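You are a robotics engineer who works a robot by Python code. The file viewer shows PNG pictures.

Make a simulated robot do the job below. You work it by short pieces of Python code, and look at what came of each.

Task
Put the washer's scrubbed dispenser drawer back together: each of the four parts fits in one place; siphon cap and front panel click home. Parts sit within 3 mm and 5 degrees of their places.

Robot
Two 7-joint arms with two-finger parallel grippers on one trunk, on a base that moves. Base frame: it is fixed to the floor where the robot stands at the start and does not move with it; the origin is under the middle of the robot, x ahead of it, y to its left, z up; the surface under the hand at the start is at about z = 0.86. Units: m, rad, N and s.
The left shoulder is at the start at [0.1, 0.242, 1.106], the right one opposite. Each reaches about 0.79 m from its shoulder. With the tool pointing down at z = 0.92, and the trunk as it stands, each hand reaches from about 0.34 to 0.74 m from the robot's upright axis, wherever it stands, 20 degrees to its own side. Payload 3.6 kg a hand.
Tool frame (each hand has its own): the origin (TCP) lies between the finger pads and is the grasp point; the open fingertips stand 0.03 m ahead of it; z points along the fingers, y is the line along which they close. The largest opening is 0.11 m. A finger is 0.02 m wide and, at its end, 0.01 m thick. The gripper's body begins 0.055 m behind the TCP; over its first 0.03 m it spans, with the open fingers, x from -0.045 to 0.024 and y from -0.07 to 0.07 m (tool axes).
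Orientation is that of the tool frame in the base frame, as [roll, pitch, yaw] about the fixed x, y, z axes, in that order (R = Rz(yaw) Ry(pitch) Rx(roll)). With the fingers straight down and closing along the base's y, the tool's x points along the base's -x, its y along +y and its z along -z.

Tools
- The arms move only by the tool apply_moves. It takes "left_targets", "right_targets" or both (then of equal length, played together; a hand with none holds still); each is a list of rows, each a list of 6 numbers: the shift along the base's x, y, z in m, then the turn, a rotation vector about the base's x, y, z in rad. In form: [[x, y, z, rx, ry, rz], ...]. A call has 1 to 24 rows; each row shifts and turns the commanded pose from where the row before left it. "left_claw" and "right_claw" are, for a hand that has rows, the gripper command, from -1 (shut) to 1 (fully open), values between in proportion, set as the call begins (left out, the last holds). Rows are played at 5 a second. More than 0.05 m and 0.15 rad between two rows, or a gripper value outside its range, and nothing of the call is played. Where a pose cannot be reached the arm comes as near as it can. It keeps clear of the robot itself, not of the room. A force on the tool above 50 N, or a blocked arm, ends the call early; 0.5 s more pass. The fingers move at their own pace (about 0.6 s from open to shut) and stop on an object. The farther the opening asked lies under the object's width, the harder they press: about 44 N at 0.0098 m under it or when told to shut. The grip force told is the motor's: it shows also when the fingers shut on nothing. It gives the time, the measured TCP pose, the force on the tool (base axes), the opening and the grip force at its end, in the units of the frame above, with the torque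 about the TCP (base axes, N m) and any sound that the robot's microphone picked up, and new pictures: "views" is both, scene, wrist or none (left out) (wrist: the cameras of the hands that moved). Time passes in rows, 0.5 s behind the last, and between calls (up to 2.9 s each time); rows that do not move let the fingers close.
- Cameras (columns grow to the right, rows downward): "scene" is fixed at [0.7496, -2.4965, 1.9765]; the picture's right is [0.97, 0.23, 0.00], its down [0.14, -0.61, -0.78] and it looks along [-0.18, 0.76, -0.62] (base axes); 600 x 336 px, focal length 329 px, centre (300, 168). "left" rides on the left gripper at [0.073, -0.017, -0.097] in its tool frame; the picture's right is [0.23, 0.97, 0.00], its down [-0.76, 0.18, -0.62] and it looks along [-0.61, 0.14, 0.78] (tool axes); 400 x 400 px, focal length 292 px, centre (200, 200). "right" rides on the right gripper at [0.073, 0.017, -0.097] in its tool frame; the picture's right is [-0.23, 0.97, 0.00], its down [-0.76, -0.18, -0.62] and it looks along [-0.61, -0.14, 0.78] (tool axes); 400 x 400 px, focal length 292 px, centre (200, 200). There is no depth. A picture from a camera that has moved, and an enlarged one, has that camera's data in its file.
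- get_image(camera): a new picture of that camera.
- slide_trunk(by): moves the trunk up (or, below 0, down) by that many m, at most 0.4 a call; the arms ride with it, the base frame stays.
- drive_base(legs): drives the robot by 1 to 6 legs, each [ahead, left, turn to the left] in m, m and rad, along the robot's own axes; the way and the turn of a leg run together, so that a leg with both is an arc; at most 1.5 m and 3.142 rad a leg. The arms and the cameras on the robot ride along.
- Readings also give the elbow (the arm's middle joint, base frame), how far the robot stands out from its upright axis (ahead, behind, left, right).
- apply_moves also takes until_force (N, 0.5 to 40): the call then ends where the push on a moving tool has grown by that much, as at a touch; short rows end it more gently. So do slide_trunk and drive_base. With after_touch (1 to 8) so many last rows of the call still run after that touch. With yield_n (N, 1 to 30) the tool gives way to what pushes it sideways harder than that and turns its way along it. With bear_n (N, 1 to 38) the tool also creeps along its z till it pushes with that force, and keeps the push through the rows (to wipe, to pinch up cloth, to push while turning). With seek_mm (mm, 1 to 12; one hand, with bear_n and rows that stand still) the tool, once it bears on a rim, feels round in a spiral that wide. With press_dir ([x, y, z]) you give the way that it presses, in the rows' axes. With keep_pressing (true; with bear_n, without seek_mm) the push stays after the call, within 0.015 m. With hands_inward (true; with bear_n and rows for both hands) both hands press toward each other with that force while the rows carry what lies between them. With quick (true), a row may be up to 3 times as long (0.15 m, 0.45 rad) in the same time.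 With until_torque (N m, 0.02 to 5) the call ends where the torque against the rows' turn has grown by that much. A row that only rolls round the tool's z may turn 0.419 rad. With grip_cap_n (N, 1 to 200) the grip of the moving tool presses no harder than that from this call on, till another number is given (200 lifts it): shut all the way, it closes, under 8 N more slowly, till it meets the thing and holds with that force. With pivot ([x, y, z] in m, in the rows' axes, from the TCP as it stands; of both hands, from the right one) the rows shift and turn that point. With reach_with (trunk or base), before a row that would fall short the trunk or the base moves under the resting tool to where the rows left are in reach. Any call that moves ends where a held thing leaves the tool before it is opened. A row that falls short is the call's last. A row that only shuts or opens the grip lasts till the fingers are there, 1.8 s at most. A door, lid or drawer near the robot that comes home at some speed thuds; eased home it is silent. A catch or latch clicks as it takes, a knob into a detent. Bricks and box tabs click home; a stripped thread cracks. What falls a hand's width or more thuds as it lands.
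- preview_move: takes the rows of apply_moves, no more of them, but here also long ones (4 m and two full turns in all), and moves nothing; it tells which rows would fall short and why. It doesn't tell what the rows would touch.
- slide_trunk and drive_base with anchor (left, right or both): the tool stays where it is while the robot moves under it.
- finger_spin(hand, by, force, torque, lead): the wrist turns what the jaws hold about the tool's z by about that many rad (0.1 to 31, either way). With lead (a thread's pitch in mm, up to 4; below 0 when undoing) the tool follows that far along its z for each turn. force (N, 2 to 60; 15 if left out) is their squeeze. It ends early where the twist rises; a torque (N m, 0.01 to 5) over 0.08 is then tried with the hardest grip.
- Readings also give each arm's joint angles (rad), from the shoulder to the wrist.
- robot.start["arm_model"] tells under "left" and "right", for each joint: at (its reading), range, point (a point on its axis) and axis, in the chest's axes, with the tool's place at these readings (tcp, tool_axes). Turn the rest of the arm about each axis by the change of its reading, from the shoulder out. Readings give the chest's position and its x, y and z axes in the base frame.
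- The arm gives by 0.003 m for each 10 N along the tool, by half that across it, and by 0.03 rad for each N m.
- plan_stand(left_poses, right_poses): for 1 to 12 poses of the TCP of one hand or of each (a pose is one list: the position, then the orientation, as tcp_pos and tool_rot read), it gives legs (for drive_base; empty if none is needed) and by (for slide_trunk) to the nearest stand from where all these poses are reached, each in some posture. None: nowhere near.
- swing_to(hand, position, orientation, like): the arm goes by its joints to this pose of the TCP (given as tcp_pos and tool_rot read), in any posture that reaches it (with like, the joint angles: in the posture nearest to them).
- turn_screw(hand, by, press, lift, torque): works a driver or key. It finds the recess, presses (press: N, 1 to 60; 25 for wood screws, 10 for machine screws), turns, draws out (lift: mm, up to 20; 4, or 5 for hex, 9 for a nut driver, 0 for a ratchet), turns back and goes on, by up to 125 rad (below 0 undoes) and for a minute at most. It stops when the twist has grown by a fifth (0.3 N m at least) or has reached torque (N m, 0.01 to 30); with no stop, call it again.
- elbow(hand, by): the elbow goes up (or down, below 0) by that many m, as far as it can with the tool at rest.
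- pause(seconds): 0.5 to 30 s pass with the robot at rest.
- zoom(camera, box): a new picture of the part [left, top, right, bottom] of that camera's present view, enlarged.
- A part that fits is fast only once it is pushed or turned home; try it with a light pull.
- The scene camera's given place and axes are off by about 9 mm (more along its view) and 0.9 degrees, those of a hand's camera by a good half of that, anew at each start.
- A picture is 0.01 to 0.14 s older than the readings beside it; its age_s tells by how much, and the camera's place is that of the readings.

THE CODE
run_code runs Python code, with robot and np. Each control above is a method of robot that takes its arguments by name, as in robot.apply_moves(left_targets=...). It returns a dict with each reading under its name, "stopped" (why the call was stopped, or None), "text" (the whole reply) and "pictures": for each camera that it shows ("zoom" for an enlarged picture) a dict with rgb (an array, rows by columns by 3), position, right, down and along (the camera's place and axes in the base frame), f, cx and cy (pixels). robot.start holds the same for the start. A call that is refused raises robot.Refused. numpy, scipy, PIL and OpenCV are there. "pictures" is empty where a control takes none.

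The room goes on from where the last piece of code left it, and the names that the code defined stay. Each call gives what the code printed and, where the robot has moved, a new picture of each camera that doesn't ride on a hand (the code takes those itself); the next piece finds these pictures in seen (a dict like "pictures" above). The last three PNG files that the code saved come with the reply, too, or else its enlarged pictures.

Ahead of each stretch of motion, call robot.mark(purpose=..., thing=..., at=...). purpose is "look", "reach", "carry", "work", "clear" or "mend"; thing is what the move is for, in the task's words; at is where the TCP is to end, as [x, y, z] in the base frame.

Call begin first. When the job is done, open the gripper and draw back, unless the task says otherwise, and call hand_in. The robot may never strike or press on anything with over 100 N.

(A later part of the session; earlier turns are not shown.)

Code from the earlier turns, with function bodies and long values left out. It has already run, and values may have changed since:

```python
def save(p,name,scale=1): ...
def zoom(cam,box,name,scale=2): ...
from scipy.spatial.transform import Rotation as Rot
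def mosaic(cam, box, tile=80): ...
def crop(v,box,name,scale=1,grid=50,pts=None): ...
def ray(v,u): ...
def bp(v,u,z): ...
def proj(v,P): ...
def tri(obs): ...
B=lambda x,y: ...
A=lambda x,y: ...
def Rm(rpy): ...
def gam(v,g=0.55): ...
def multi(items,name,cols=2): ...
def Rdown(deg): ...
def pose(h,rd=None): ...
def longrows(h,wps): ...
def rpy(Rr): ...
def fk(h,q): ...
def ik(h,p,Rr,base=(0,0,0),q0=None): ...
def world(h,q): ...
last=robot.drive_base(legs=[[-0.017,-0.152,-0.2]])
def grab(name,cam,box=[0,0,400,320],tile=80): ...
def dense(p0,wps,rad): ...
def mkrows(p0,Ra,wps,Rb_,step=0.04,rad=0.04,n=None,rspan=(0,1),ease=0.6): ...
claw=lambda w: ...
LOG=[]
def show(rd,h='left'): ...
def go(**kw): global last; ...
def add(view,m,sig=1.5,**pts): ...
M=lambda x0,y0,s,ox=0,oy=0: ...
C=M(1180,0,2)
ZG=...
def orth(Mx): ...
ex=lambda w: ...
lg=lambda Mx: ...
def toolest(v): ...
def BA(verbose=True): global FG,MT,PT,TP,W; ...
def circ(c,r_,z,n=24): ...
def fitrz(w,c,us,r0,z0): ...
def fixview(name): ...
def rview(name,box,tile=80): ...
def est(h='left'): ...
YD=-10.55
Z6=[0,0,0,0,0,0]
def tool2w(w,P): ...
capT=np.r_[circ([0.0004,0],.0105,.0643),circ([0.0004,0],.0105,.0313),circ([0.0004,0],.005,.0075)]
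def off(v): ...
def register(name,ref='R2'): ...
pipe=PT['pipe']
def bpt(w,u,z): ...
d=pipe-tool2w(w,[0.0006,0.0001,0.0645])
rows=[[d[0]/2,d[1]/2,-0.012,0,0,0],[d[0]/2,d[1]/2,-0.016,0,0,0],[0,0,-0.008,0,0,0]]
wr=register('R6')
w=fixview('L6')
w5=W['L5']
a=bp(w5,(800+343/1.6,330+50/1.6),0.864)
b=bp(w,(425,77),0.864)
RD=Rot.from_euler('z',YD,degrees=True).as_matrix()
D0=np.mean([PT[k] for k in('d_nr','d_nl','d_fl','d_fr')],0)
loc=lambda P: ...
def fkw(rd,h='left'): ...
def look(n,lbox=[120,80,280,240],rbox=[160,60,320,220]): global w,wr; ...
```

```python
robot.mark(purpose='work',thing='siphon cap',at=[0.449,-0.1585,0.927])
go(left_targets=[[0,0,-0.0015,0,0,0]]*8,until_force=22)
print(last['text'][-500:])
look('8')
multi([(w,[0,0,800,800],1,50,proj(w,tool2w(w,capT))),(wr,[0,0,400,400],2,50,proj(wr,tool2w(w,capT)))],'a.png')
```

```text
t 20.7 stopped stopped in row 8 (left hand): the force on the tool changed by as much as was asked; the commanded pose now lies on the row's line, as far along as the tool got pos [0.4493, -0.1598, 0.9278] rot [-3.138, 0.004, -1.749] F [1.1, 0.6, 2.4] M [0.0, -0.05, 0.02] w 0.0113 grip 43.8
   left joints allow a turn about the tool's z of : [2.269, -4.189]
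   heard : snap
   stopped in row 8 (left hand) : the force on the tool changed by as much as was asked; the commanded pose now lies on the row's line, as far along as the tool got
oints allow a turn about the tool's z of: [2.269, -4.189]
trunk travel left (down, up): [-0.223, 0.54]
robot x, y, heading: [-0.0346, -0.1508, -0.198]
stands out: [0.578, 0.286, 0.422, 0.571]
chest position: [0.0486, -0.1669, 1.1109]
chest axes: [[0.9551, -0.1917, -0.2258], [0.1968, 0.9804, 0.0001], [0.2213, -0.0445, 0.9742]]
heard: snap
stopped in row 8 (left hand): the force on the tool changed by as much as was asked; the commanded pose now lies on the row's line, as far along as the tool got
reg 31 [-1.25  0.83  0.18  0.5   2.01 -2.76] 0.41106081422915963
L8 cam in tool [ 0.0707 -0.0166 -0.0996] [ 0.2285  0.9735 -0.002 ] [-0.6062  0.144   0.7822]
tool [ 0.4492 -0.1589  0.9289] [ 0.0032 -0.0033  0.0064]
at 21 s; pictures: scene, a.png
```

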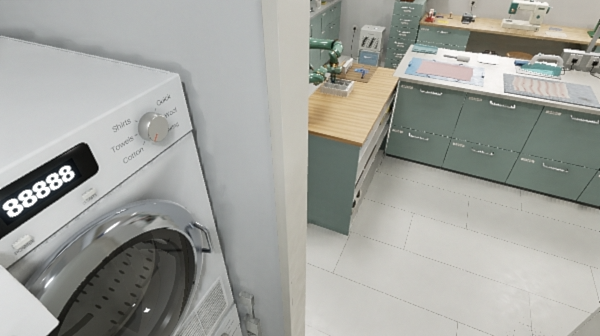

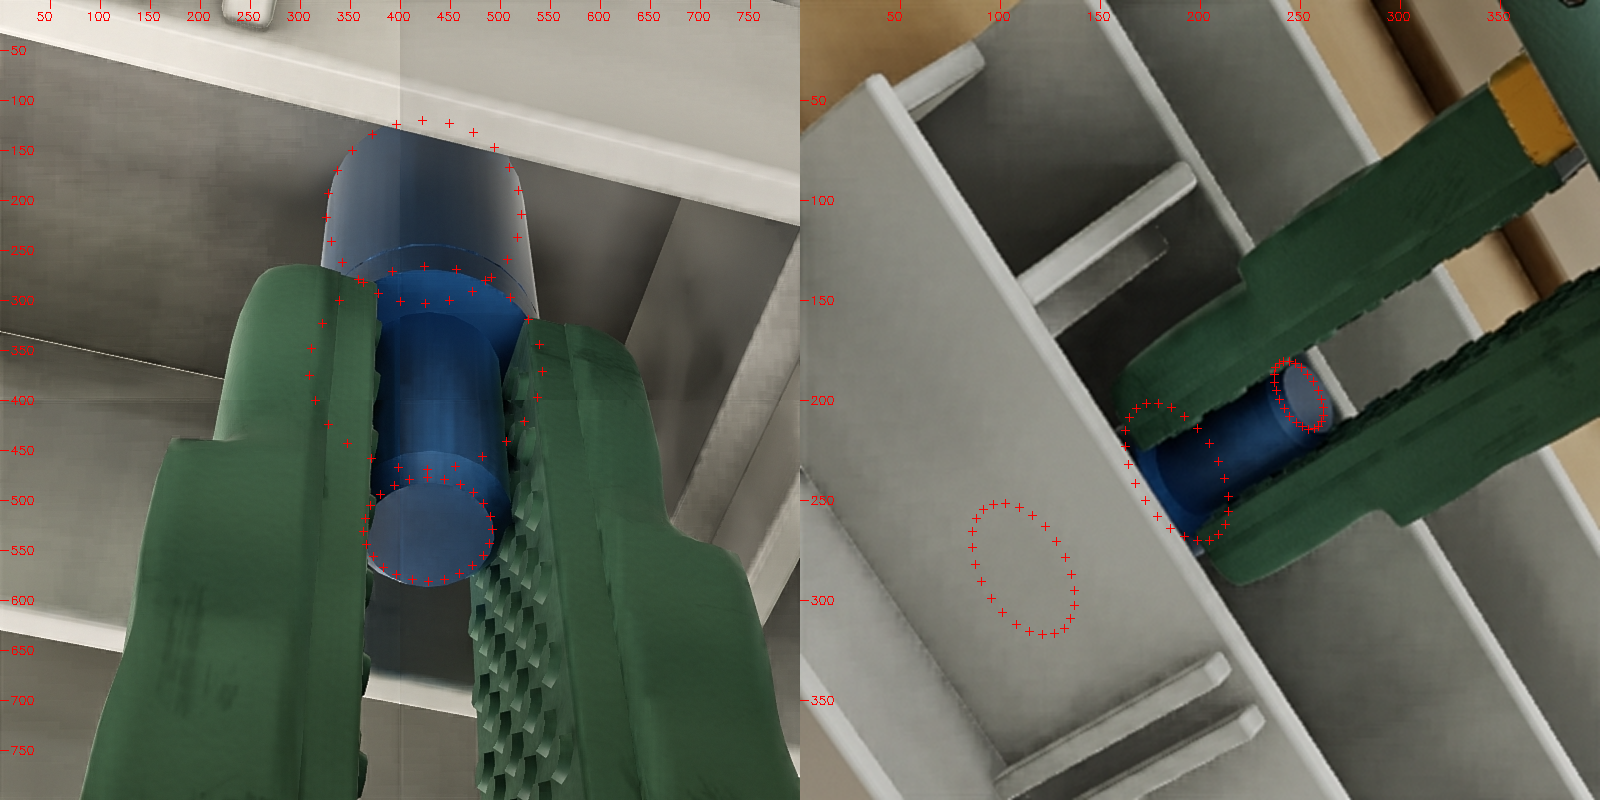

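```python
robot.mark(purpose='work',thing='siphon cap',at=[0.449,-0.159,0.930])
go(left_targets=[[0,0,0.0011,0,0,0]]*2+[Z6]*4)
look('9')
multi([(w,[0,0,800,800],1,50,proj(w,tool2w(w,capT))),(wr,[0,0,400,400],2,50,proj(wr,tool2w(w,capT)))],'a.png')
```

```text
t 21.9 stopped None pos [0.4483, -0.1594, 0.9296] rot [3.141, 0.003, -1.757] F [0.2, 0.4, -2.9] M [0.0, 0.09, 0.02] w 0.0113 grip 43.8
   left_mean force : [0.24, 0.06, -2.64]
   right_mean force : [-0.26, -0.15, 0.17]
   left joints allow a turn about the tool's z of : [2.269, -4.189]
reg 30 [ 0.56  0.08 -0.3  -0.08  0.72 -0.05] 0.5182952995447749
L9 cam in tool [ 0.0718 -0.0185 -0.098 ] [ 0.2266  0.974  -0.0002] [-0.6071  0.1414  0.7819]
tool [ 0.4492 -0.1592  0.9299] [ 0.0032  0.0001 -0.0026]
at 22 s; pictures: scene, a.png
```

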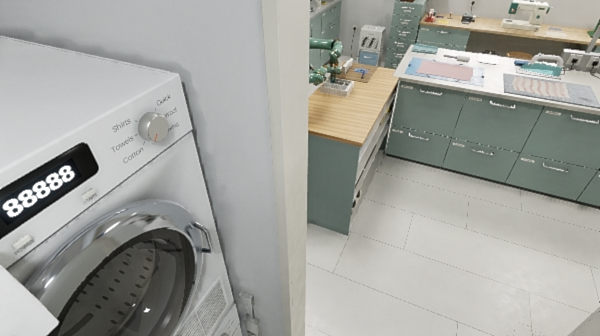

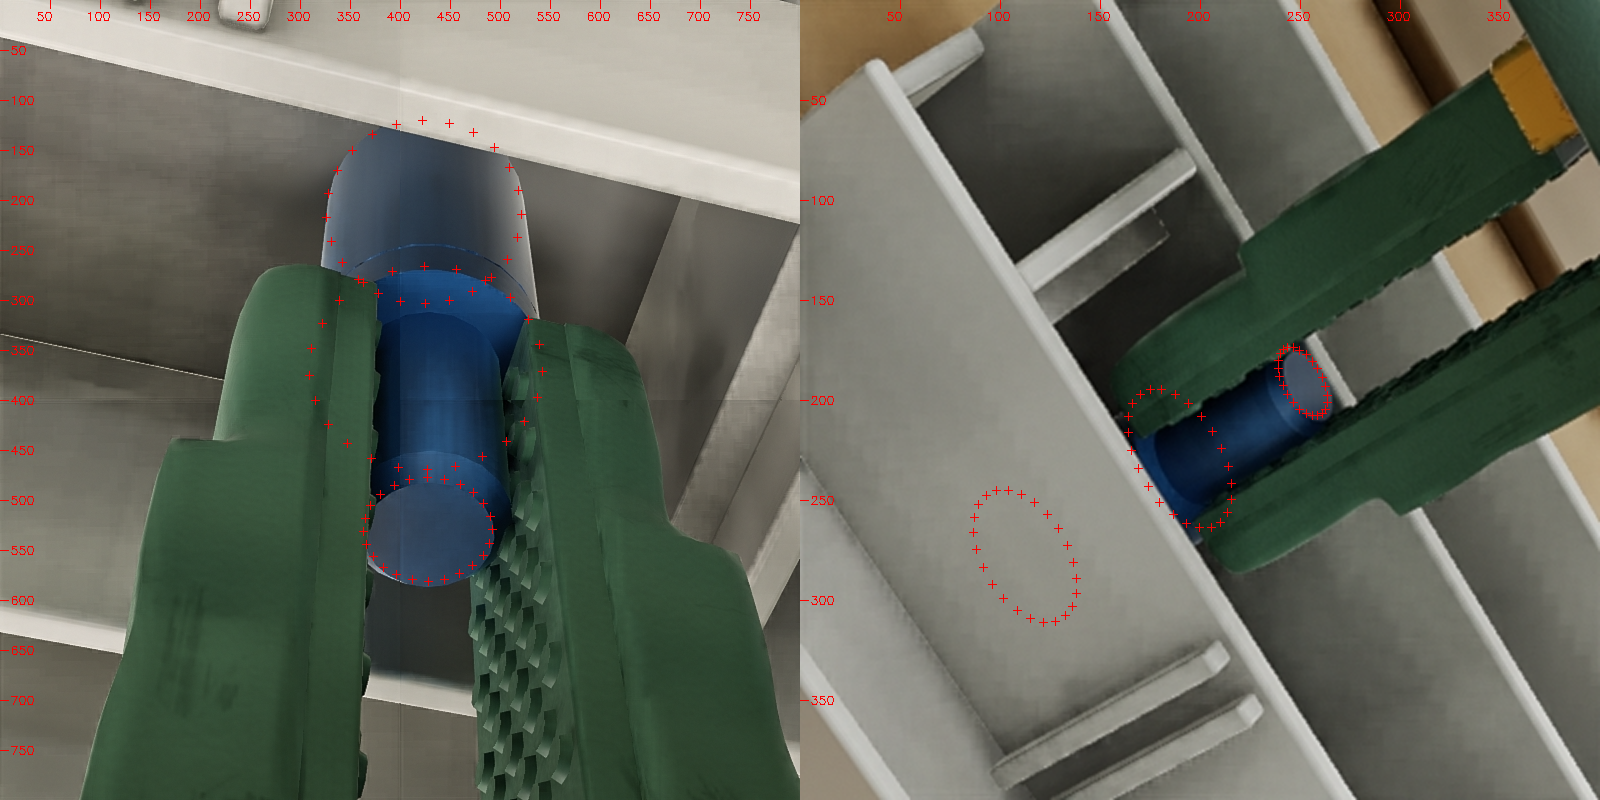

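```python
ic=(PT['i_fr']+PT['i_nl'])/2; e=PT['i_fl']-PT['i_nl']; YI=np.degrees(np.arctan2(e[1],e[0])); print(ic,YI)
robot.mark(purpose='clear',thing='siphon cap',at=[0.449,-0.159,0.99])
go(left_targets=[[0,0,-0.0013,0,0,0]],left_claw=claw(0.03))
p,Rr=est(); tgt=[ic[0],ic[1],0.985]
robot.mark(purpose='reach',thing='MAX insert',at=[ic[0],ic[1],0.905])
rows=mkrows(p,Rr,[[p[0],p[1],1.0],[ic[0]-0.02,ic[1]-0.04,1.005],tgt],Rdown(90+YI),step=0.045,rad=0.035)
go(left_targets=rows)
look('10',[0,0,400,240],[100,0,340,240])
crop(w,[0,0,2000,1200],'a.png',0.8,100,proj(w,list(PT.values()))); crop(wr,[0,0,1200,1200],'b.png',1.2,50,proj(wr,list(PT.values())))
```

```text
[0.6373 0.1966 0.8721] -9.65512087420847
t 22.9 stopped None pos [0.449, -0.1585, 0.931] rot [-3.136, 0.007, -1.757] F [-0.9, 1.3, 1.2] M [-0.05, 0.02, -0.01] w 0.0306 grip 0.7
   left joints allow a turn about the tool's z of : [2.269, -4.189]
t 26.1 stopped None pos [0.6379, 0.1954, 0.985] rot [3.138, -0.003, -1.742] F [-0.6, -0.7, 0.6] M [0.04, 0.0, -0.03] w 0.0306 grip 0.1
   left joints allow a turn about the tool's z of : [0.873, -5.411]
reg 43 [ 1.94  0.33 -0.03  0.35  4.12  0.14] 0.6584068941659211
L10 cam in tool [ 0.073  -0.0163 -0.0968] [ 0.2284  0.9736 -0.0007] [-0.6065  0.1428  0.7822]
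tool [0.6375 0.1952 0.9847] [-0.0023  0.0044  0.0134]
at 26 s; pictures: scene, a.png, b.png
```

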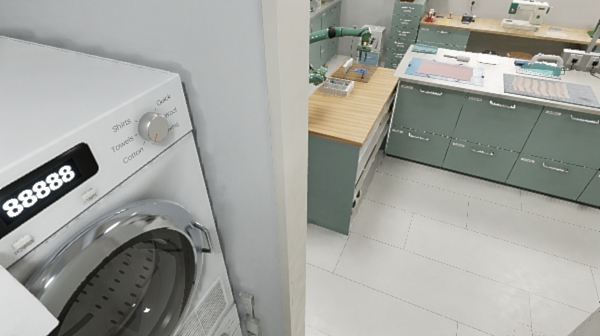

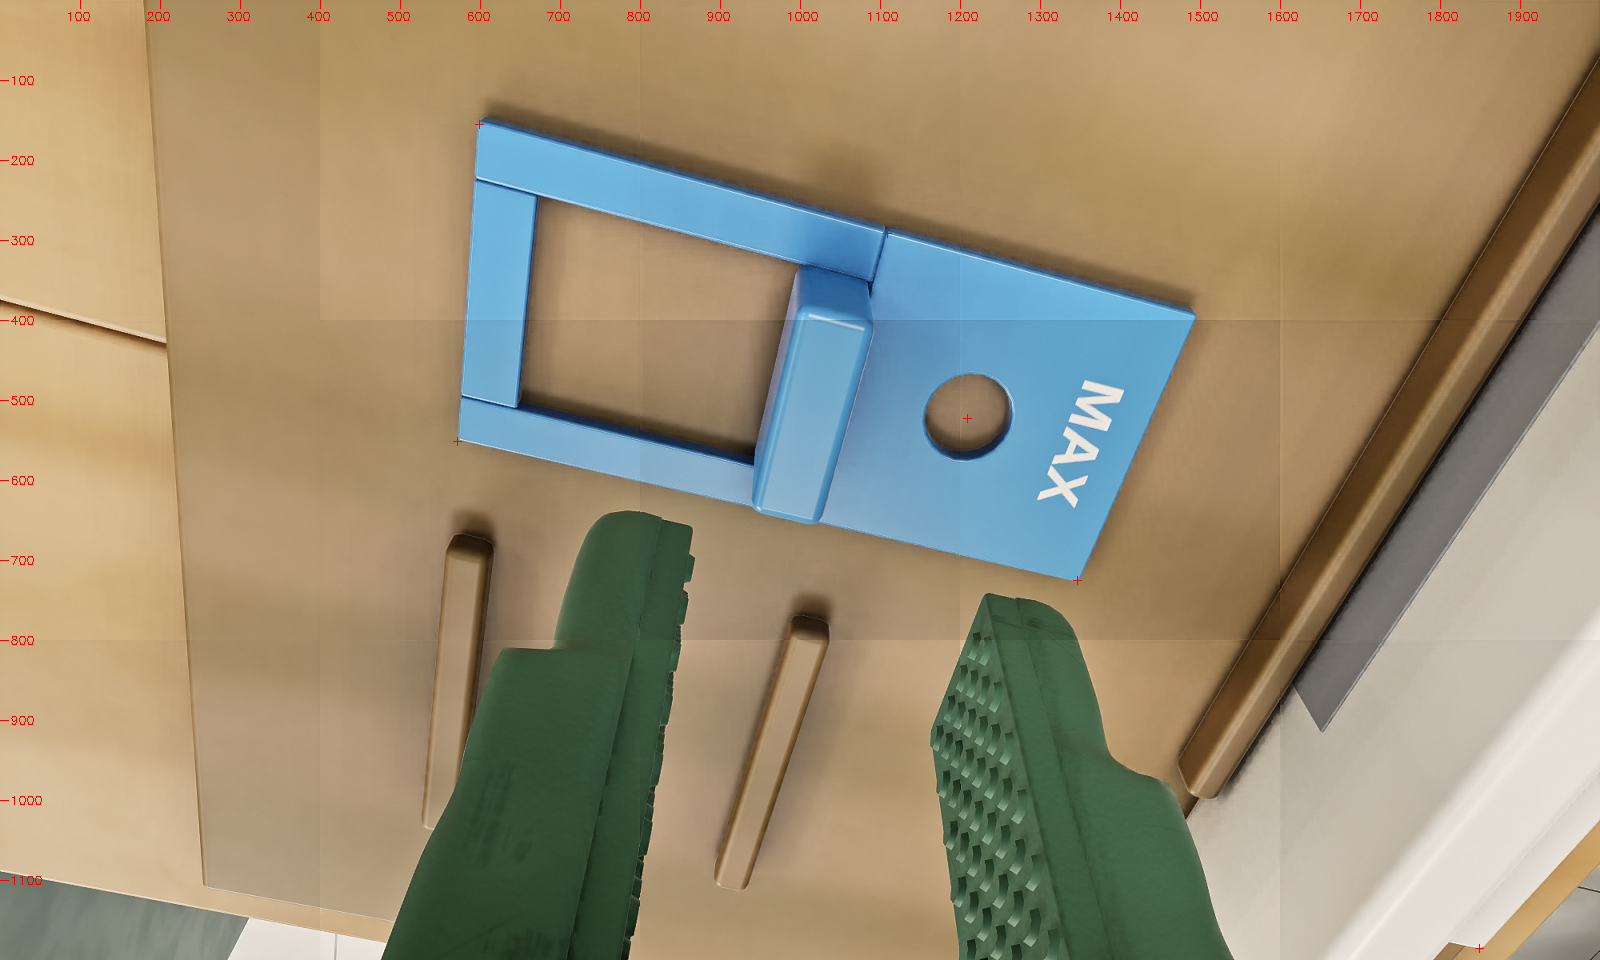

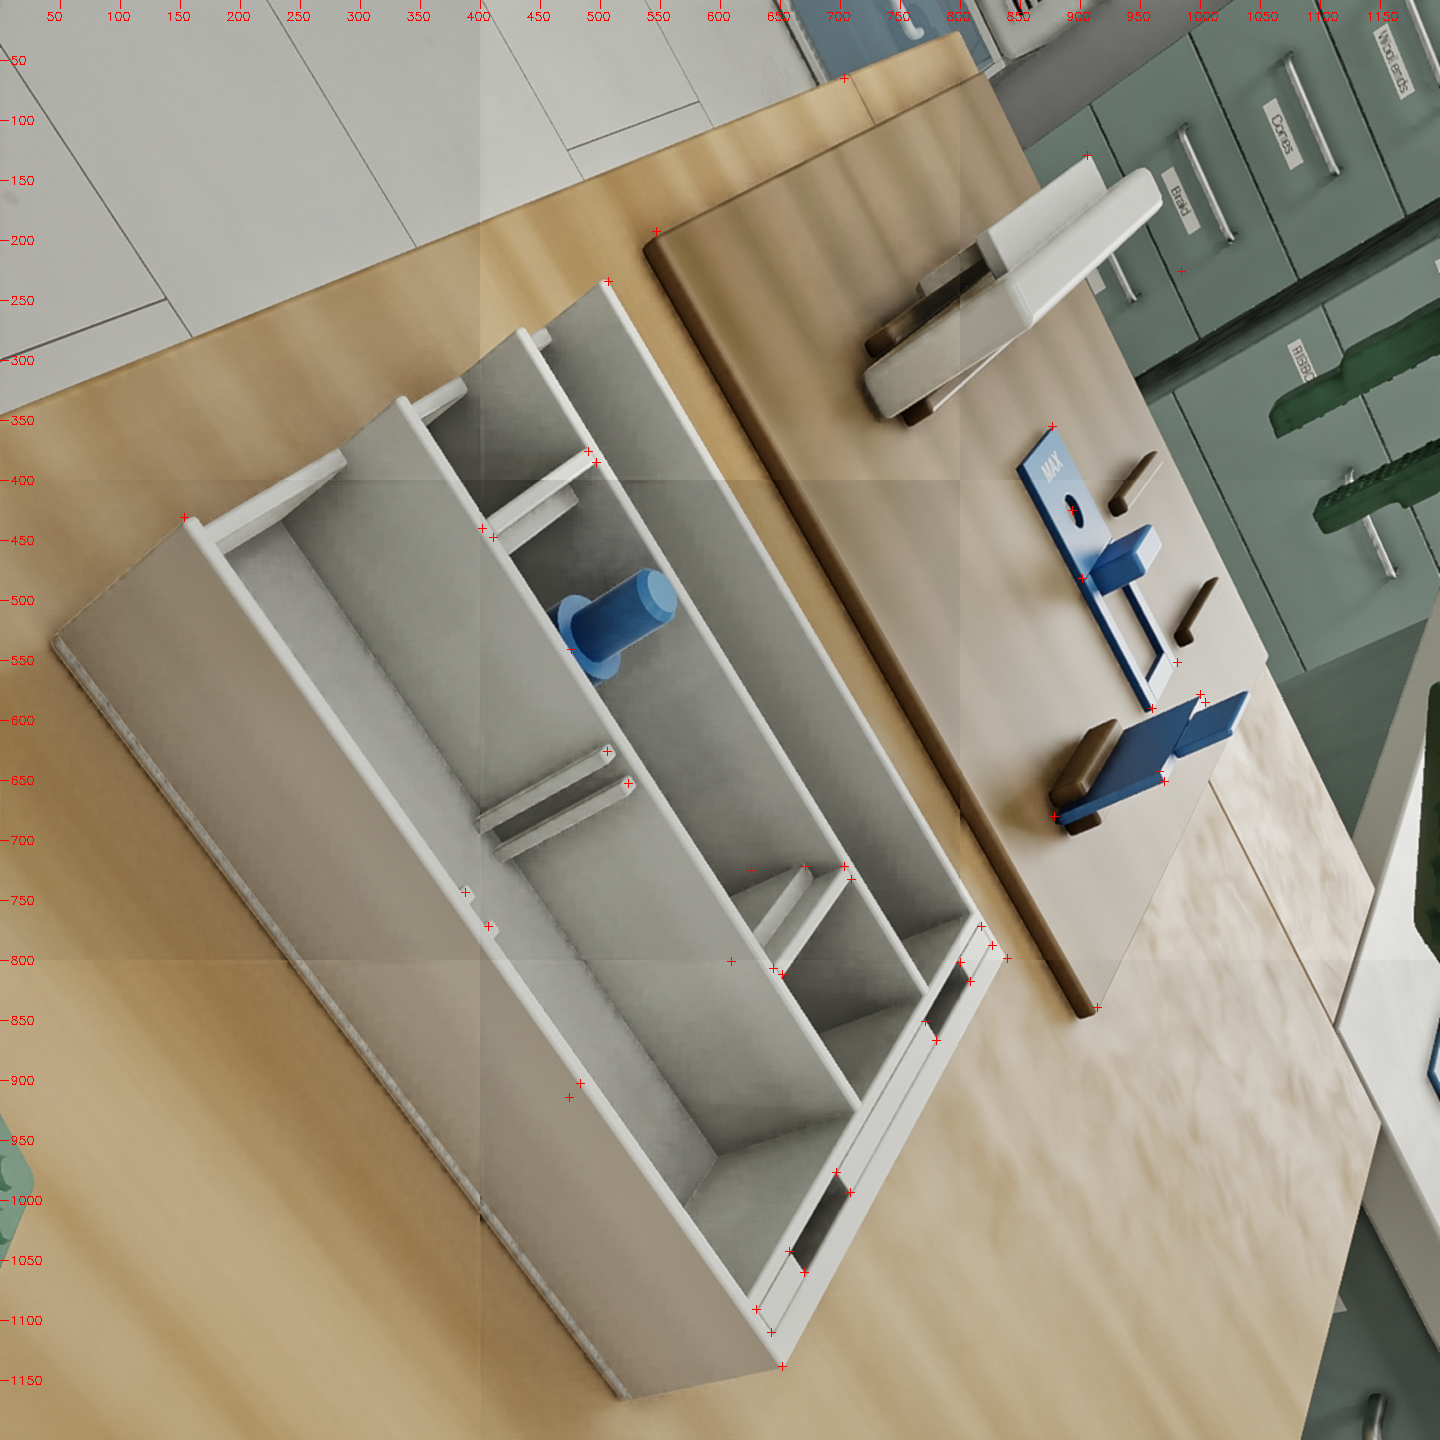

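```python
add('L10',M(0,0,0.8),i_fr=(481,122),i_fl=(458,440),i_nl=(1078,581),i_nr=(1196,315),i_hole=(968,417.5),i_mr=(886,231))
add('R2',C,i_nr=(339,779))
add('L10',M(0,0,0.8),sig=3,h_fr=(797,306),h_nr=(874,324),h_nl=(820,526),h_fl=(751,511))
add('R2',C,sig=2,h_nr=(526,922),h_fr=(546,957),h_nl=(556,876),h_fl=(574,911))
add('L0',A,sig=2,h_fr=(642,656),h_fl=(751,689),h_nr=(657,632),h_nl=(767,666))
ZG[4].append('i_nr'); ZG.append(['h_fr','h_nr','h_nl','h_fl'])
Wold=dict(W); BA(); W={**Wold,**W}
w=W['L10']
ic=np.mean([PT[k] for k in('i_fr','i_fl','i_nl','i_nr')],0); e=PT['i_fl']-PT['i_nl']+PT['i_fr']-PT['i_nr']; YI=np.degrees(np.arctan2(e[1],e[0])); print(ic,YI)
RI=Rot.from_euler('z',YI,degrees=True).as_matrix()
for n in PT:
    if n[:2] in('i_','h_'): print(n,(PT[n]-ic)@RI)
print(w['tp'],lg(w['tR']@Rdown(90+YI).T))
```

```text
L0 rms 2.12 [('v_bnr', array([-3.1, -0. ])), ('bd_nr', array([-2.8, -5.8])), ('bd_fr', array([-7.3, -2.3])), ('p_ledge_nl', array([-0.4,  3.4]))] dpose [ 1.1 -0.2  1.2 -0.5 -2.8 -0.1]
L1 rms 2.41 [('bR_f', array([-0.3,  3. ])), ('m1', array([ 0.7, -3. ])), ('m3', array([ 3.9, -5.4])), ('cn_nr', array([ 2.4, -9.9])), ('cn_fr', array([ 2.1, -9.9])), ('cf_nr', array([ 3.1, -2.9])), ('cf_fr', array([ 3.2, -2.6])), ('bd_nr', array([ 6. , -4.4]))] dpose [ 1.2  1.4  0.3  0.  -1.2 -0.4]
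L10 rms 0.52 [] dpose [-3.   0.1  0.   0.1  0.4  0.7]
L2 rms 2.83 [('seam', array([7.2, 1.4]))] dpose [-1.3 -0.3  0.8 -0.2  0.7 -0.1]
L3 rms 7.67 [('cap', array([ 0.8, 10.8]))] dpose [-2.  -0.5 -0.3  0.   0.  -0. ]
L5 rms 1.94 [('cf_fl', array([6. , 0.9]))] dpose [-0.6  2.2 -0.8  0.2  0.3  0.3]
R0 rms 2.3 [('m1', array([-0.8, 10.1])), ('m2', array([-1. ,  9.5])), ('cn_nr', array([-0.9,  3.5])), ('cn_fr', array([-0.7,  3.5])), ('ledge_nr', array([-1.1,  5. ])), ('ledge_nl', array([ 4.9, -3. ])), ('bd_fr', array([ 4.7, -3.6]))] dpose [-0.1  1.6  0.2 -0.9 -0.2  0.5]
R1 rms 3.45 [('sR_nr', array([14.4,  0.3]))] dpose [-0.8 -1.5 -0.8 -1.4  0.9  0.1]
R2 rms 2.33 [('sR_nr', array([5.1, 1.4])), ('ledge_nl', array([-6.1,  9.8])), ('v_nr', array([-0.2, -3. ])), ('v_bnr', array([  3.5, -11.9])), ('seam', array([2.9, 3.5]))] dpose [-0.2  2.4 -0.6  2.4  0.2  0.3]
f left 0.11 -1 1 [-2.   4.4]
f left 0.11 -1 -1 [-1.3  3.8]
f left 0.11 1 1 [-1.  -5.6]
f left 0.11 1 -1 [ 0.9 -3.7]
f left 0.04 1 1 [-2.8 -3.4]
f right 0.11 -1 -1 [0.4 4.3]
x [-0.8  0.9]
x [0.9 4.5]
mount [-6.8 -0.4  8.2  1.1 -6.5 -3.  -4.2 -5.4  4.8  2.9  3.  -2. ] 
sd [0.6 0.3 1.2 1.5 1.8 1.4 0.6 0.3 1.3 1.6 1.6 1.3] 
finger [ 0.0005 -0.0003  0.0006 -0.0068  0.0004] [0.0005 0.0001 0.0002 0.0014 0.0086] cost 657.5981023009991
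[0.6336 0.1945 0.8796] -10.21727882037442
h_fl [0.0066 0.0163 0.0195]
h_fr [ 0.0069 -0.016   0.0195]
h_nl [-0.0045  0.0162  0.0196]
h_nr [-0.0043 -0.0162  0.0195]
i_fl [0.0568 0.0246 0.0001]
i_fr [ 0.0565 -0.0246 -0.    ]
i_hole [-0.0267  0.0001  0.    ]
i_mr [-0.005  -0.0246 -0.    ]
i_nl [-0.0565  0.0245  0.0001]
i_nr [-0.0567 -0.0245 -0.0001]
[0.6345 0.1953 0.9847] [-0.0022  0.0047  0.0082]
at 26 s; pictures: none, as the robot has not moved
```

```python
import scipy.optimize as _so
def least_squares(f,x0,**kw):
    if kw.get('max_nfev')==30:
        x0=_so.least_squares(f,x0,x_scale=0.001,max_nfev=30).x
    return _so.least_squares(f,x0,**kw)
def reBA():
    global W
    Wold=dict(W); BA(); W={**Wold,**W}
reBA()
w=W['L10']
ic=np.mean([PT[k] for k in('i_fr','i_fl','i_nl','i_nr')],0); e=PT['i_fl']-PT['i_nl']+PT['i_fr']-PT['i_nr']; YI=np.degrees(np.arctan2(e[1],e[0])); print(ic,YI)
RI=Rot.from_euler('z',YI,degrees=True).as_matrix()
for n in PT:
    if n[:2] in('i_','h_'): print(n,(PT[n]-ic)@RI)
print(w['tp'],lg(w['tR']@Rdown(90+YI).T))
```

```text
L0 rms 0.76 [] dpose [-0.   0.1  0.1  0.   0.   0.2]
L1 rms 0.46 [] dpose [ 0.6 -0.  -0.1 -0.2 -0.3 -0.3]
L10 rms 0.52 [] dpose [-0.   0.1 -0.  -0.  -0.1  0.1]
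L2 rms 0.67 [] dpose [ 0.1 -0.1 -0.2  0.   0.  -0.1]
L3 rms 0.06 [] dpose [-0.1 -0.1 -0.  -0.   0.  -0. ]
L5 rms 1.0 [] dpose [-0.3  0.2 -0.1  0.1  0.2  0.2]
R0 rms 0.4 [] dpose [-0.2  0.4  0.4  0.5 -0.   1. ]
R1 rms 0.39 [] dpose [-0.1 -0.9 -0.  -1.1 -0.1 -0.8]
R2 rms 0.81 [('seam', array([-1.6,  3.6]))] dpose [ 0.   0.2 -0.   0.5  0.3 -0. ]
x [ 0.1 -1.4]
x [1.7 1.1]
mount [ -6.5  -0.6  13.8   4.4 -15.6  -8.7  -4.   -4.8  10.    8.2  -3.   -3.2] 
sd [0.5 0.2 0.9 1.3 1.5 1.2 0.5 0.3 0.9 1.3 1.4 1.2] 
finger [-0.0003 -0.0003  0.0008 -0.0014  0.0007] [0.0004 0.0001 0.0002 0.001  0.0078] cost 34.93944890415634
[0.6373 0.1965 0.8721] -9.87275494533225
h_fl [0.0066 0.0165 0.0196]
h_fr [ 0.0068 -0.0163  0.0196]
h_nl [-0.0047  0.0164  0.0197]
h_nr [-0.0045 -0.0165  0.0197]
i_fl [0.0575 0.0249 0.    ]
i_fr [ 0.057  -0.0249  0.    ]
i_hole [-0.027   0.      0.0001]
i_mr [-0.0051 -0.0249  0.    ]
i_nl [-0.0573  0.0248  0.    ]
i_nr [-0.0573 -0.0248 -0.0001]
[0.6375 0.1952 0.9847] [-0.0024  0.0043  0.0016]
at 26 s; pictures: none, as the robot has not moved
```

```python
hc=ic+RI@[0.001,0,0]; tgt=[hc[0],hc[1],0.905]
robot.mark(purpose='reach',thing='MAX insert',at=tgt)
p,Rr=w['tp'],w['tR']
rows=mkrows(p,Rr,[tgt],ex(-0.6*lg(Rr@Rdown(90+YI).T))@Rr,step=0.025)
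go(left_targets=rows)
p,Rr=est(); print(p-tgt,lg(Rr@Rdown(90+YI).T))
if np.abs(p-tgt).max()<0.003 and last['stopped'] is None:
    go(left_targets=[Z6],left_claw=-1)
look('11',[0,0,400,320],[250,40,330,120])
crop(w,[0,200,2000,1400],'a.png',0.8,100,proj(w,list(PT.values()))); crop(wr,[0,0,400,400],'b.png',2,50,proj(wr,list(PT.values())))
```

```text
t 27.4 stopped None pos [0.6385, 0.1978, 0.9045] rot [3.138, -0.001, -1.741] F [-0.3, 0.4, -0.1] M [-0.01, 0.0, -0.07] w 0.0306 grip 0.0
   left joints allow a turn about the tool's z of : [1.047, -5.236]
[ 0.0003  0.0017 -0.0007] [-0.0005  0.0048  0.0031]
t 27.9 stopped None pos [0.6387, 0.1982, 0.905] rot [-3.139, 0.003, -1.74] F [-0.1, -0.3, 0.2] M [-0.02, 0.01, 0.0] w 0.0108 grip 44.4
   left_mean force : [0.05, -0.07, -0.17]
   right_mean force : [0.43, -0.42, 0.12]
   left joints allow a turn about the tool's z of : [1.047, -5.236]
reg 4 [ 0.   -0.07 -0.09 -0.32  0.78 -0.2 ] 0.19675828002166895
L11 cam in tool [ 0.0724 -0.0163 -0.0968] [ 0.2256  0.9742 -0.0019] [-0.6058  0.1418  0.7829]
tool [0.6385 0.1982 0.9046] [ 0.0019 -0.0022  0.0139]
at 28 s; pictures: scene, a.png, b.png
```

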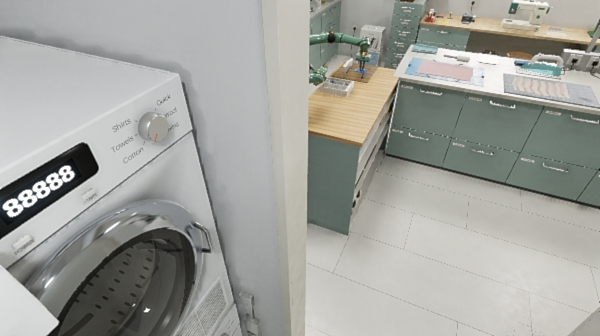

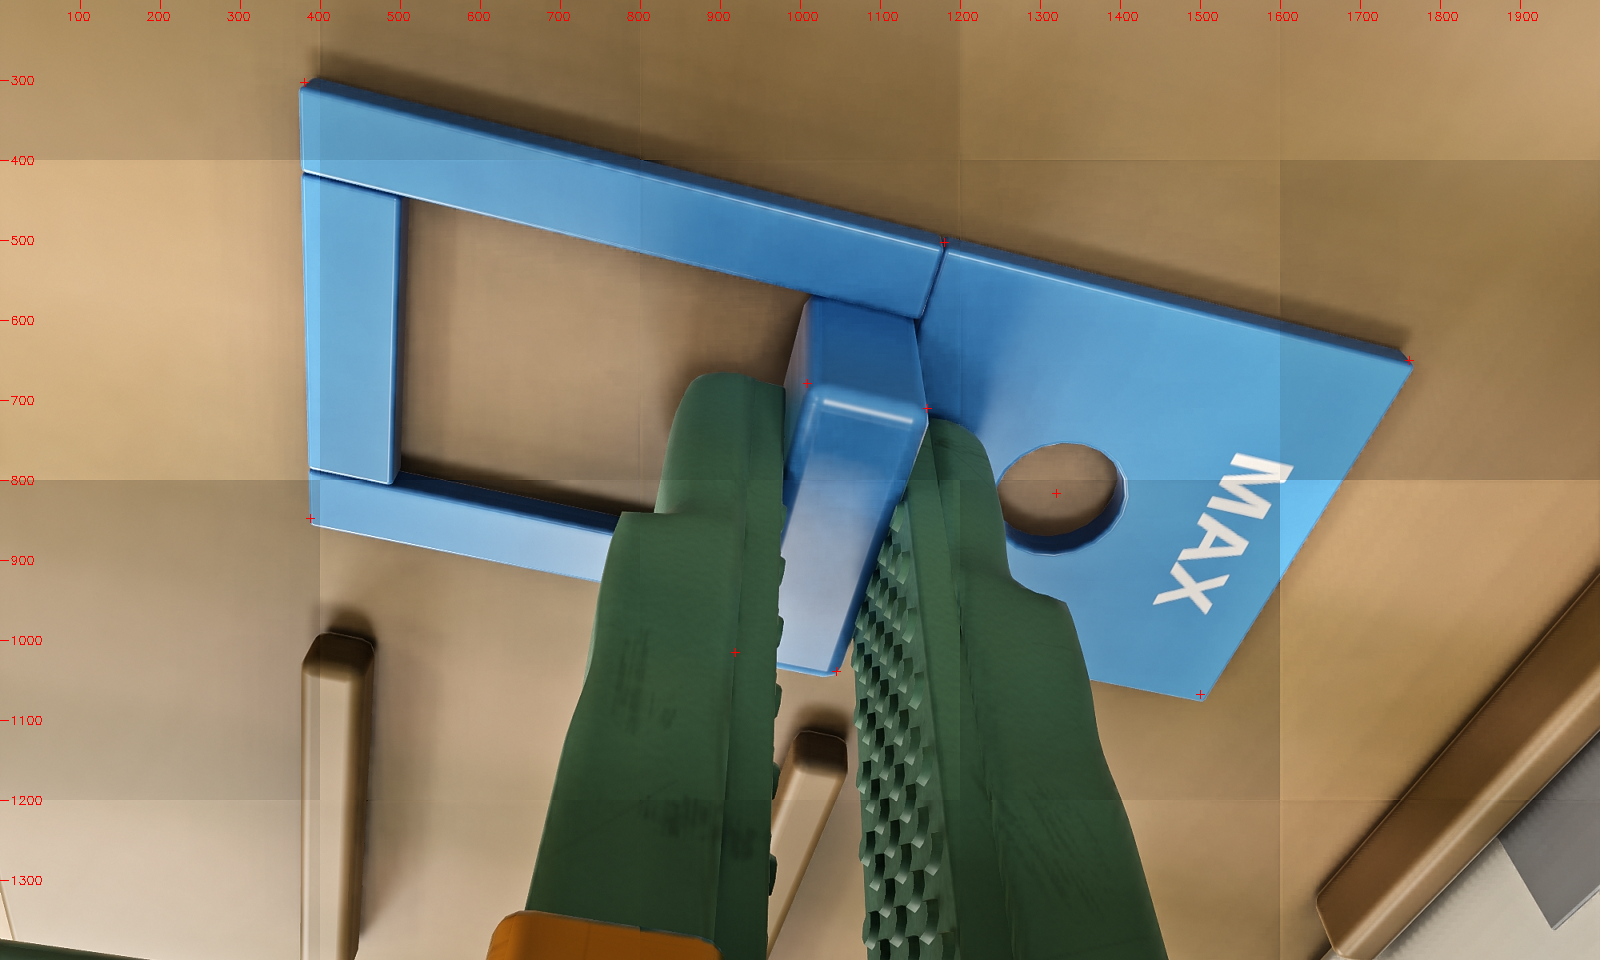

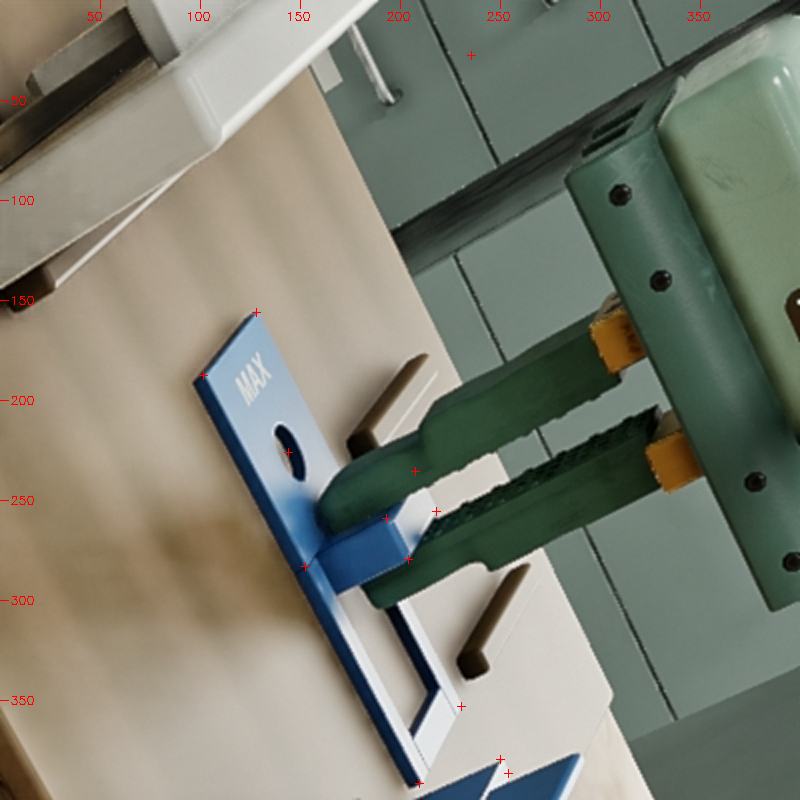

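```python
IL={n:(PT[n]-ic)@RI for n in PT if n[:2] in('i_','h_')}
def pnp(w,Pl,us,p0,R0_,sp=0.003,sr=(0.01,0.01,0.02),sig=1.5):
    Pl=np.array(Pl);us=np.array(us)
    f=lambda x:np.r_[(proj(w,p0+x[:3]+Pl@(ex(x[3:])@R0_).T)-us).ravel()/sig,x[:3]/sp,x[3:]/np.array(sr)]
    so=least_squares(f,np.zeros(6),x_scale=.001); print('pnp',(so.x*1000).round(1),'res',(so.fun[:-6]*sig).round(1))
    return p0+so.x[:3],ex(so.x[3:])@R0_
m=M(0,200,0.8); o=dict(i_fr=(299,87),i_fl=(310,525),i_nl=(1203,702),i_nr=(1413,365),i_mr=(945,247))
pi_,Ri_=pnp(w,[IL[k] for k in o],[m(*o[k]) for k in o],ic,RI)
ipT=w['tR'].T@(pi_-w['tp']); iRT=w['tR'].T@Ri_; print(ipT,lg(iRT@Rdown(90)))
goal=D0+RD@[-0.013,0.0156,0.9335]+[-0.0007,0,0]; Rg=RD@iRT.T; tgt=goal-Rg@ipT; print(tgt,lg(Rg@Rdown(90+YD).T))
p,Rr=w['tp'],w['tR']
robot.mark(purpose='carry',thing='MAX insert',at=[tgt[0],tgt[1],0.935])
rows=mkrows(p,Rr,[[p[0],p[1],1.005],[tgt[0],tgt[1],1.005],tgt],Rg,step=0.045,rad=0.03)
go(left_targets=rows+[Z6])
look('12',[0,0,400,320],[120,40,360,280])
Dpts={n:loc(PT[n]) for n in PT if n.split('_')[0] in('d','sR','sL','bR','bL','rR','rL','cn','cf','ledge','pipe')}
ins=lambda w:tool2w(w,ipT+np.array(list(IL.values()))@iRT.T)
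pts=np.r_[ins(w),D0+np.array(list(Dpts.values()))@RD.T]
crop(w,[0,0,2000,1200],'a.png',0.8,100,proj(w,pts)); crop(wr,[0,0,1000,1000],'b.png',1.4,50,proj(wr,pts))
```

```text
pnp [0.  0.1 1.1 1.3 2.8 2.3] res [ 1.8  0.5 -2.3 -0.4  0.5 -1.2  1.1 -0.1 -1.4  0.8]
[0.0018 0.0009 0.0314] [-0.0048  0.0014 -0.0002]
[ 0.4774 -0.1617  0.9649] [ 0.0005 -0.005  -0.0002]
t 31.3 stopped None pos [0.4767, -0.1608, 0.9646] rot [-3.139, -0.006, -1.749] F [-0.7, 0.0, -1.0] M [0.01, 0.04, 0.02] w 0.0108 grip 44.3
   left joints allow a turn about the tool's z of : [2.094, -4.363]
reg 26 [-0.11  1.05 -0.05  0.1   2.27 -4.16] 0.3968846091578939
L12 cam in tool [ 0.0736 -0.0177 -0.0993] [0.2282 0.9736 0.0004] [-0.6071  0.142   0.7818]
tool [ 0.477  -0.1614  0.9655] [-0.0061 -0.0017  0.0063]
at 31 s; pictures: scene, a.png, b.png
```

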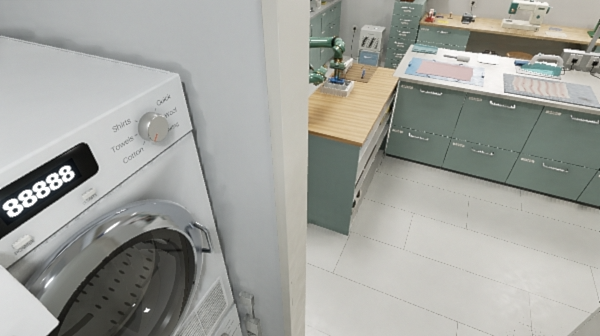

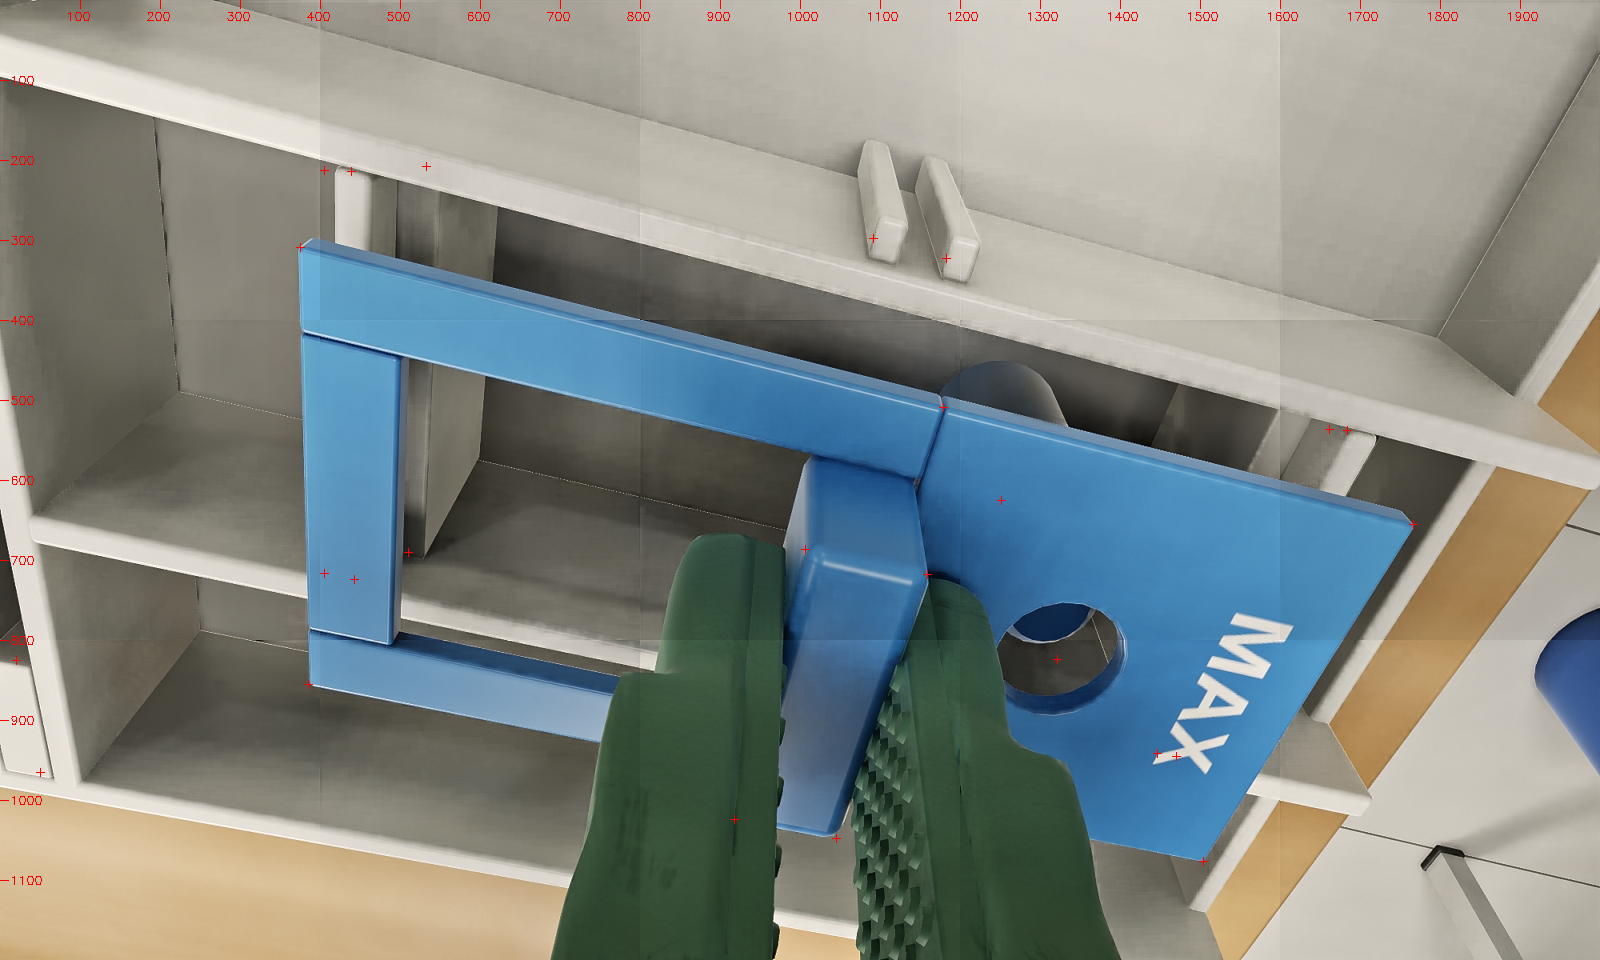

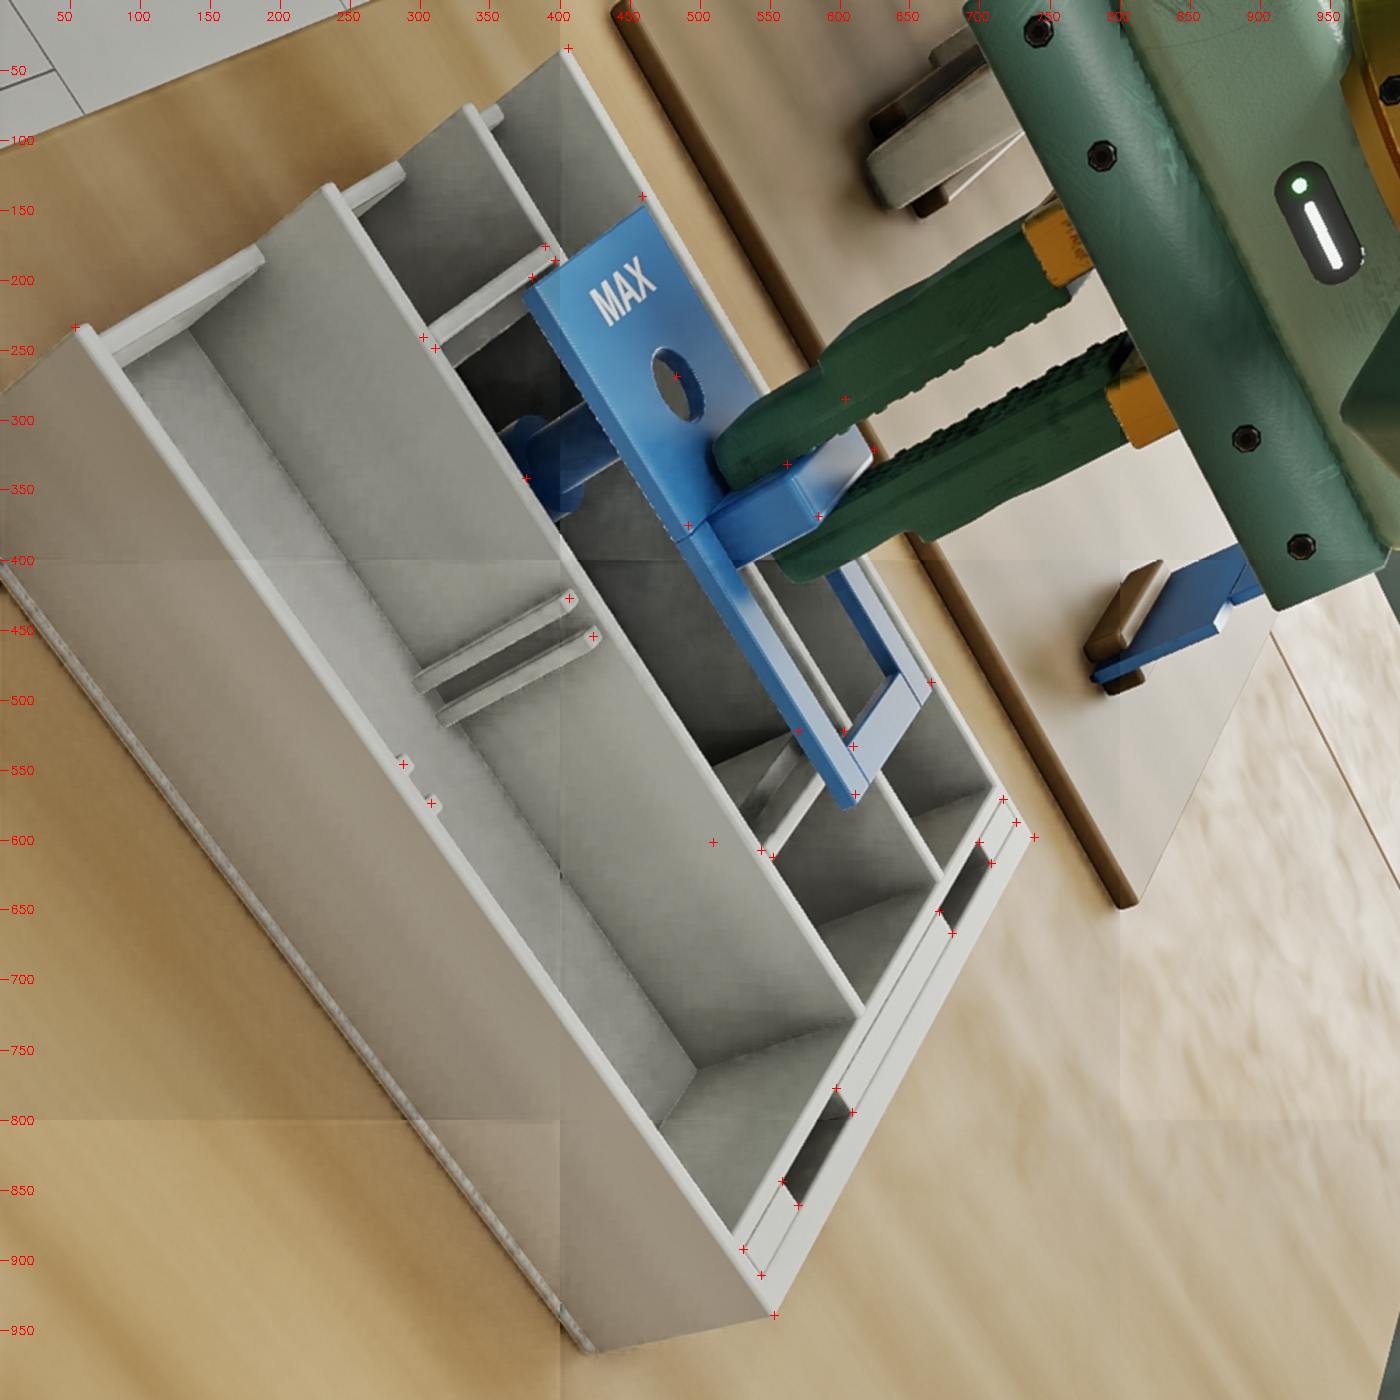

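```python
wl=lambda P:D0+np.asarray(P)@RD.T
def bpl(w,u,ax,val):
    o,d=ray(w,u); o=loc(o); d=d@RD; return o+d*(val-o[ax])/d[ax]
w5=W['L5']; m=M(0,0,0.8)
Dpts['lf']=bpl(w5,m(353,351),1,0.041); Dpts['ff']=bpl(w5,m(80,285),1,0.041); Dpts['rf']=bpl(w5,m(1200,240),2,0.8635); print(Dpts['lf'],Dpts['ff'],Dpts['rf'])
def withtool(w,p,Rr):
    m_=MT['left']; Rc=Rr@m_[1]; return dict(w,position=p+Rr@m_[0],right=Rc[:,0],down=Rc[:,1],along=Rc[:,2],tp=p,tR=Rr)
def relfit(w,wr,lp,ll,rp):
    # lp: (drawer local pt, px); ll: (px, axis, value, z) ; rp: (tool pt, px in right view)
    def f(x):
        w2=withtool(w,w['tp']+x[:3],ex(x[3:])@w['tR']); res=[]
        for P,u in lp: res+=list((proj(w2,wl(P))-u)/2)
        for u,ax,val,z in ll: res.append((bpl(w2,u,2,z)[ax]-val)/0.00025)
        for P,u in rp: res+=list((proj(wr,tool2w(w2,P))-u)/1.5)
        return np.r_[res,x[:3]/[.003,.003,.001],x[3:]/[.002,.002,.01]]
    so=least_squares(f,np.zeros(6),x_scale=.001); print('rel',(so.x*1000).round(2),'res',so.fun.round(1))
    return withtool(w,w['tp']+so.x[:3],ex(so.x[3:])@w['tR'])
lp=[(Dpts[k],m(*u)) for k,u in dict(rL_f=(886,240),rL_n=(961,260),ledge_nl=(425,557),bL_n=(53,779),sL_nl=(30,667),lf=(479,460),ff=(179,392),rf=(1438,337)).items()]
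ll=[(m(0,77),1,-.01,.9095),(m(640,243),1,-.01,.9095),(m(1380,436),1,-.01,.9095)]
iT=lambda k:ipT+iRT@IL[k]
mr=M(0,0,1.4); rp=[(iT(k),mr(*u)) for k,u in dict(i_nr=(529,287),i_nl=(642,206),i_fl=(931,691),i_fr=(855,804),i_hole=(678,385)).items()]
for a_ in ([],rp):
    w2=relfit(w,wr,lp,ll,a_)
    for k in ('i_hole','i_nr','i_nl','i_fr','i_fl'): print(k,loc(tool2w(w2,iT(k))))
    print('rot',lg(RD.T@w2['tR']@iRT))
pts=np.r_[ins(w2),wl(list(Dpts.values())),wl(circ(Dpts['pipe'],.005,.9208)),wl(circ(Dpts['pipe'],.0106,.8638))]
multi([(w2,[1050,150,1800,950],1.2,50,proj(w2,pts)),(w2,[0,150,750,1000],1.2,50,proj(w2,pts))],'a.png')
```

```text
[0.0403 0.041  0.8644] [0.0875 0.041  0.8644] [-0.1014 -0.0137  0.8635]
rel [ 1.8   0.25 -0.85 -0.   -1.5  -7.2 ] res [ 1.7 -0.7  0.5 -1.  -2.1 -0.3  0.7 -0.1  0.2 -0.1 -0.1 -0.   0.2 -0.2 -1.1  0.4 -1.4 -1.1 -0.2  0.6  0.1 -0.9 -0.  -0.8 -0.7]
i_hole [-0.0395  0.0162  0.9334]
i_nr [-0.0698 -0.0086  0.9334]
i_nl [-0.0697  0.041   0.9332]
i_fr [ 0.0446 -0.0088  0.9335]
i_fl [0.0451 0.041  0.9331]
rot [-0.0068  0.0006 -0.0007]
rel [ 1.63  0.27 -1.2   0.8  -3.43 -7.5 ] res [ 1.4 -0.5  0.4 -0.8 -2.6 -0.   0.2  0.1 -0.4  0.1 -0.3  0.1 -0.1 -0.2  0.1  0.7 -1.5 -1.3 -0.5  2.6 -0.2  1.1  0.4  0.7 -0.1  0.2 -1.  -0.1  0.3  0.5  0.1
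 -1.2  0.4 -1.7 -0.7]
i_hole [-0.0396  0.0162  0.933 ]
i_nr [-0.0699 -0.0086  0.933 ]
i_nl [-0.0698  0.041   0.9328]
i_fr [ 0.0444 -0.0088  0.9332]
i_fl [0.045  0.041  0.9329]
rot [-0.0057 -0.0012 -0.001 ]
at 31 s; pictures: a.png
```

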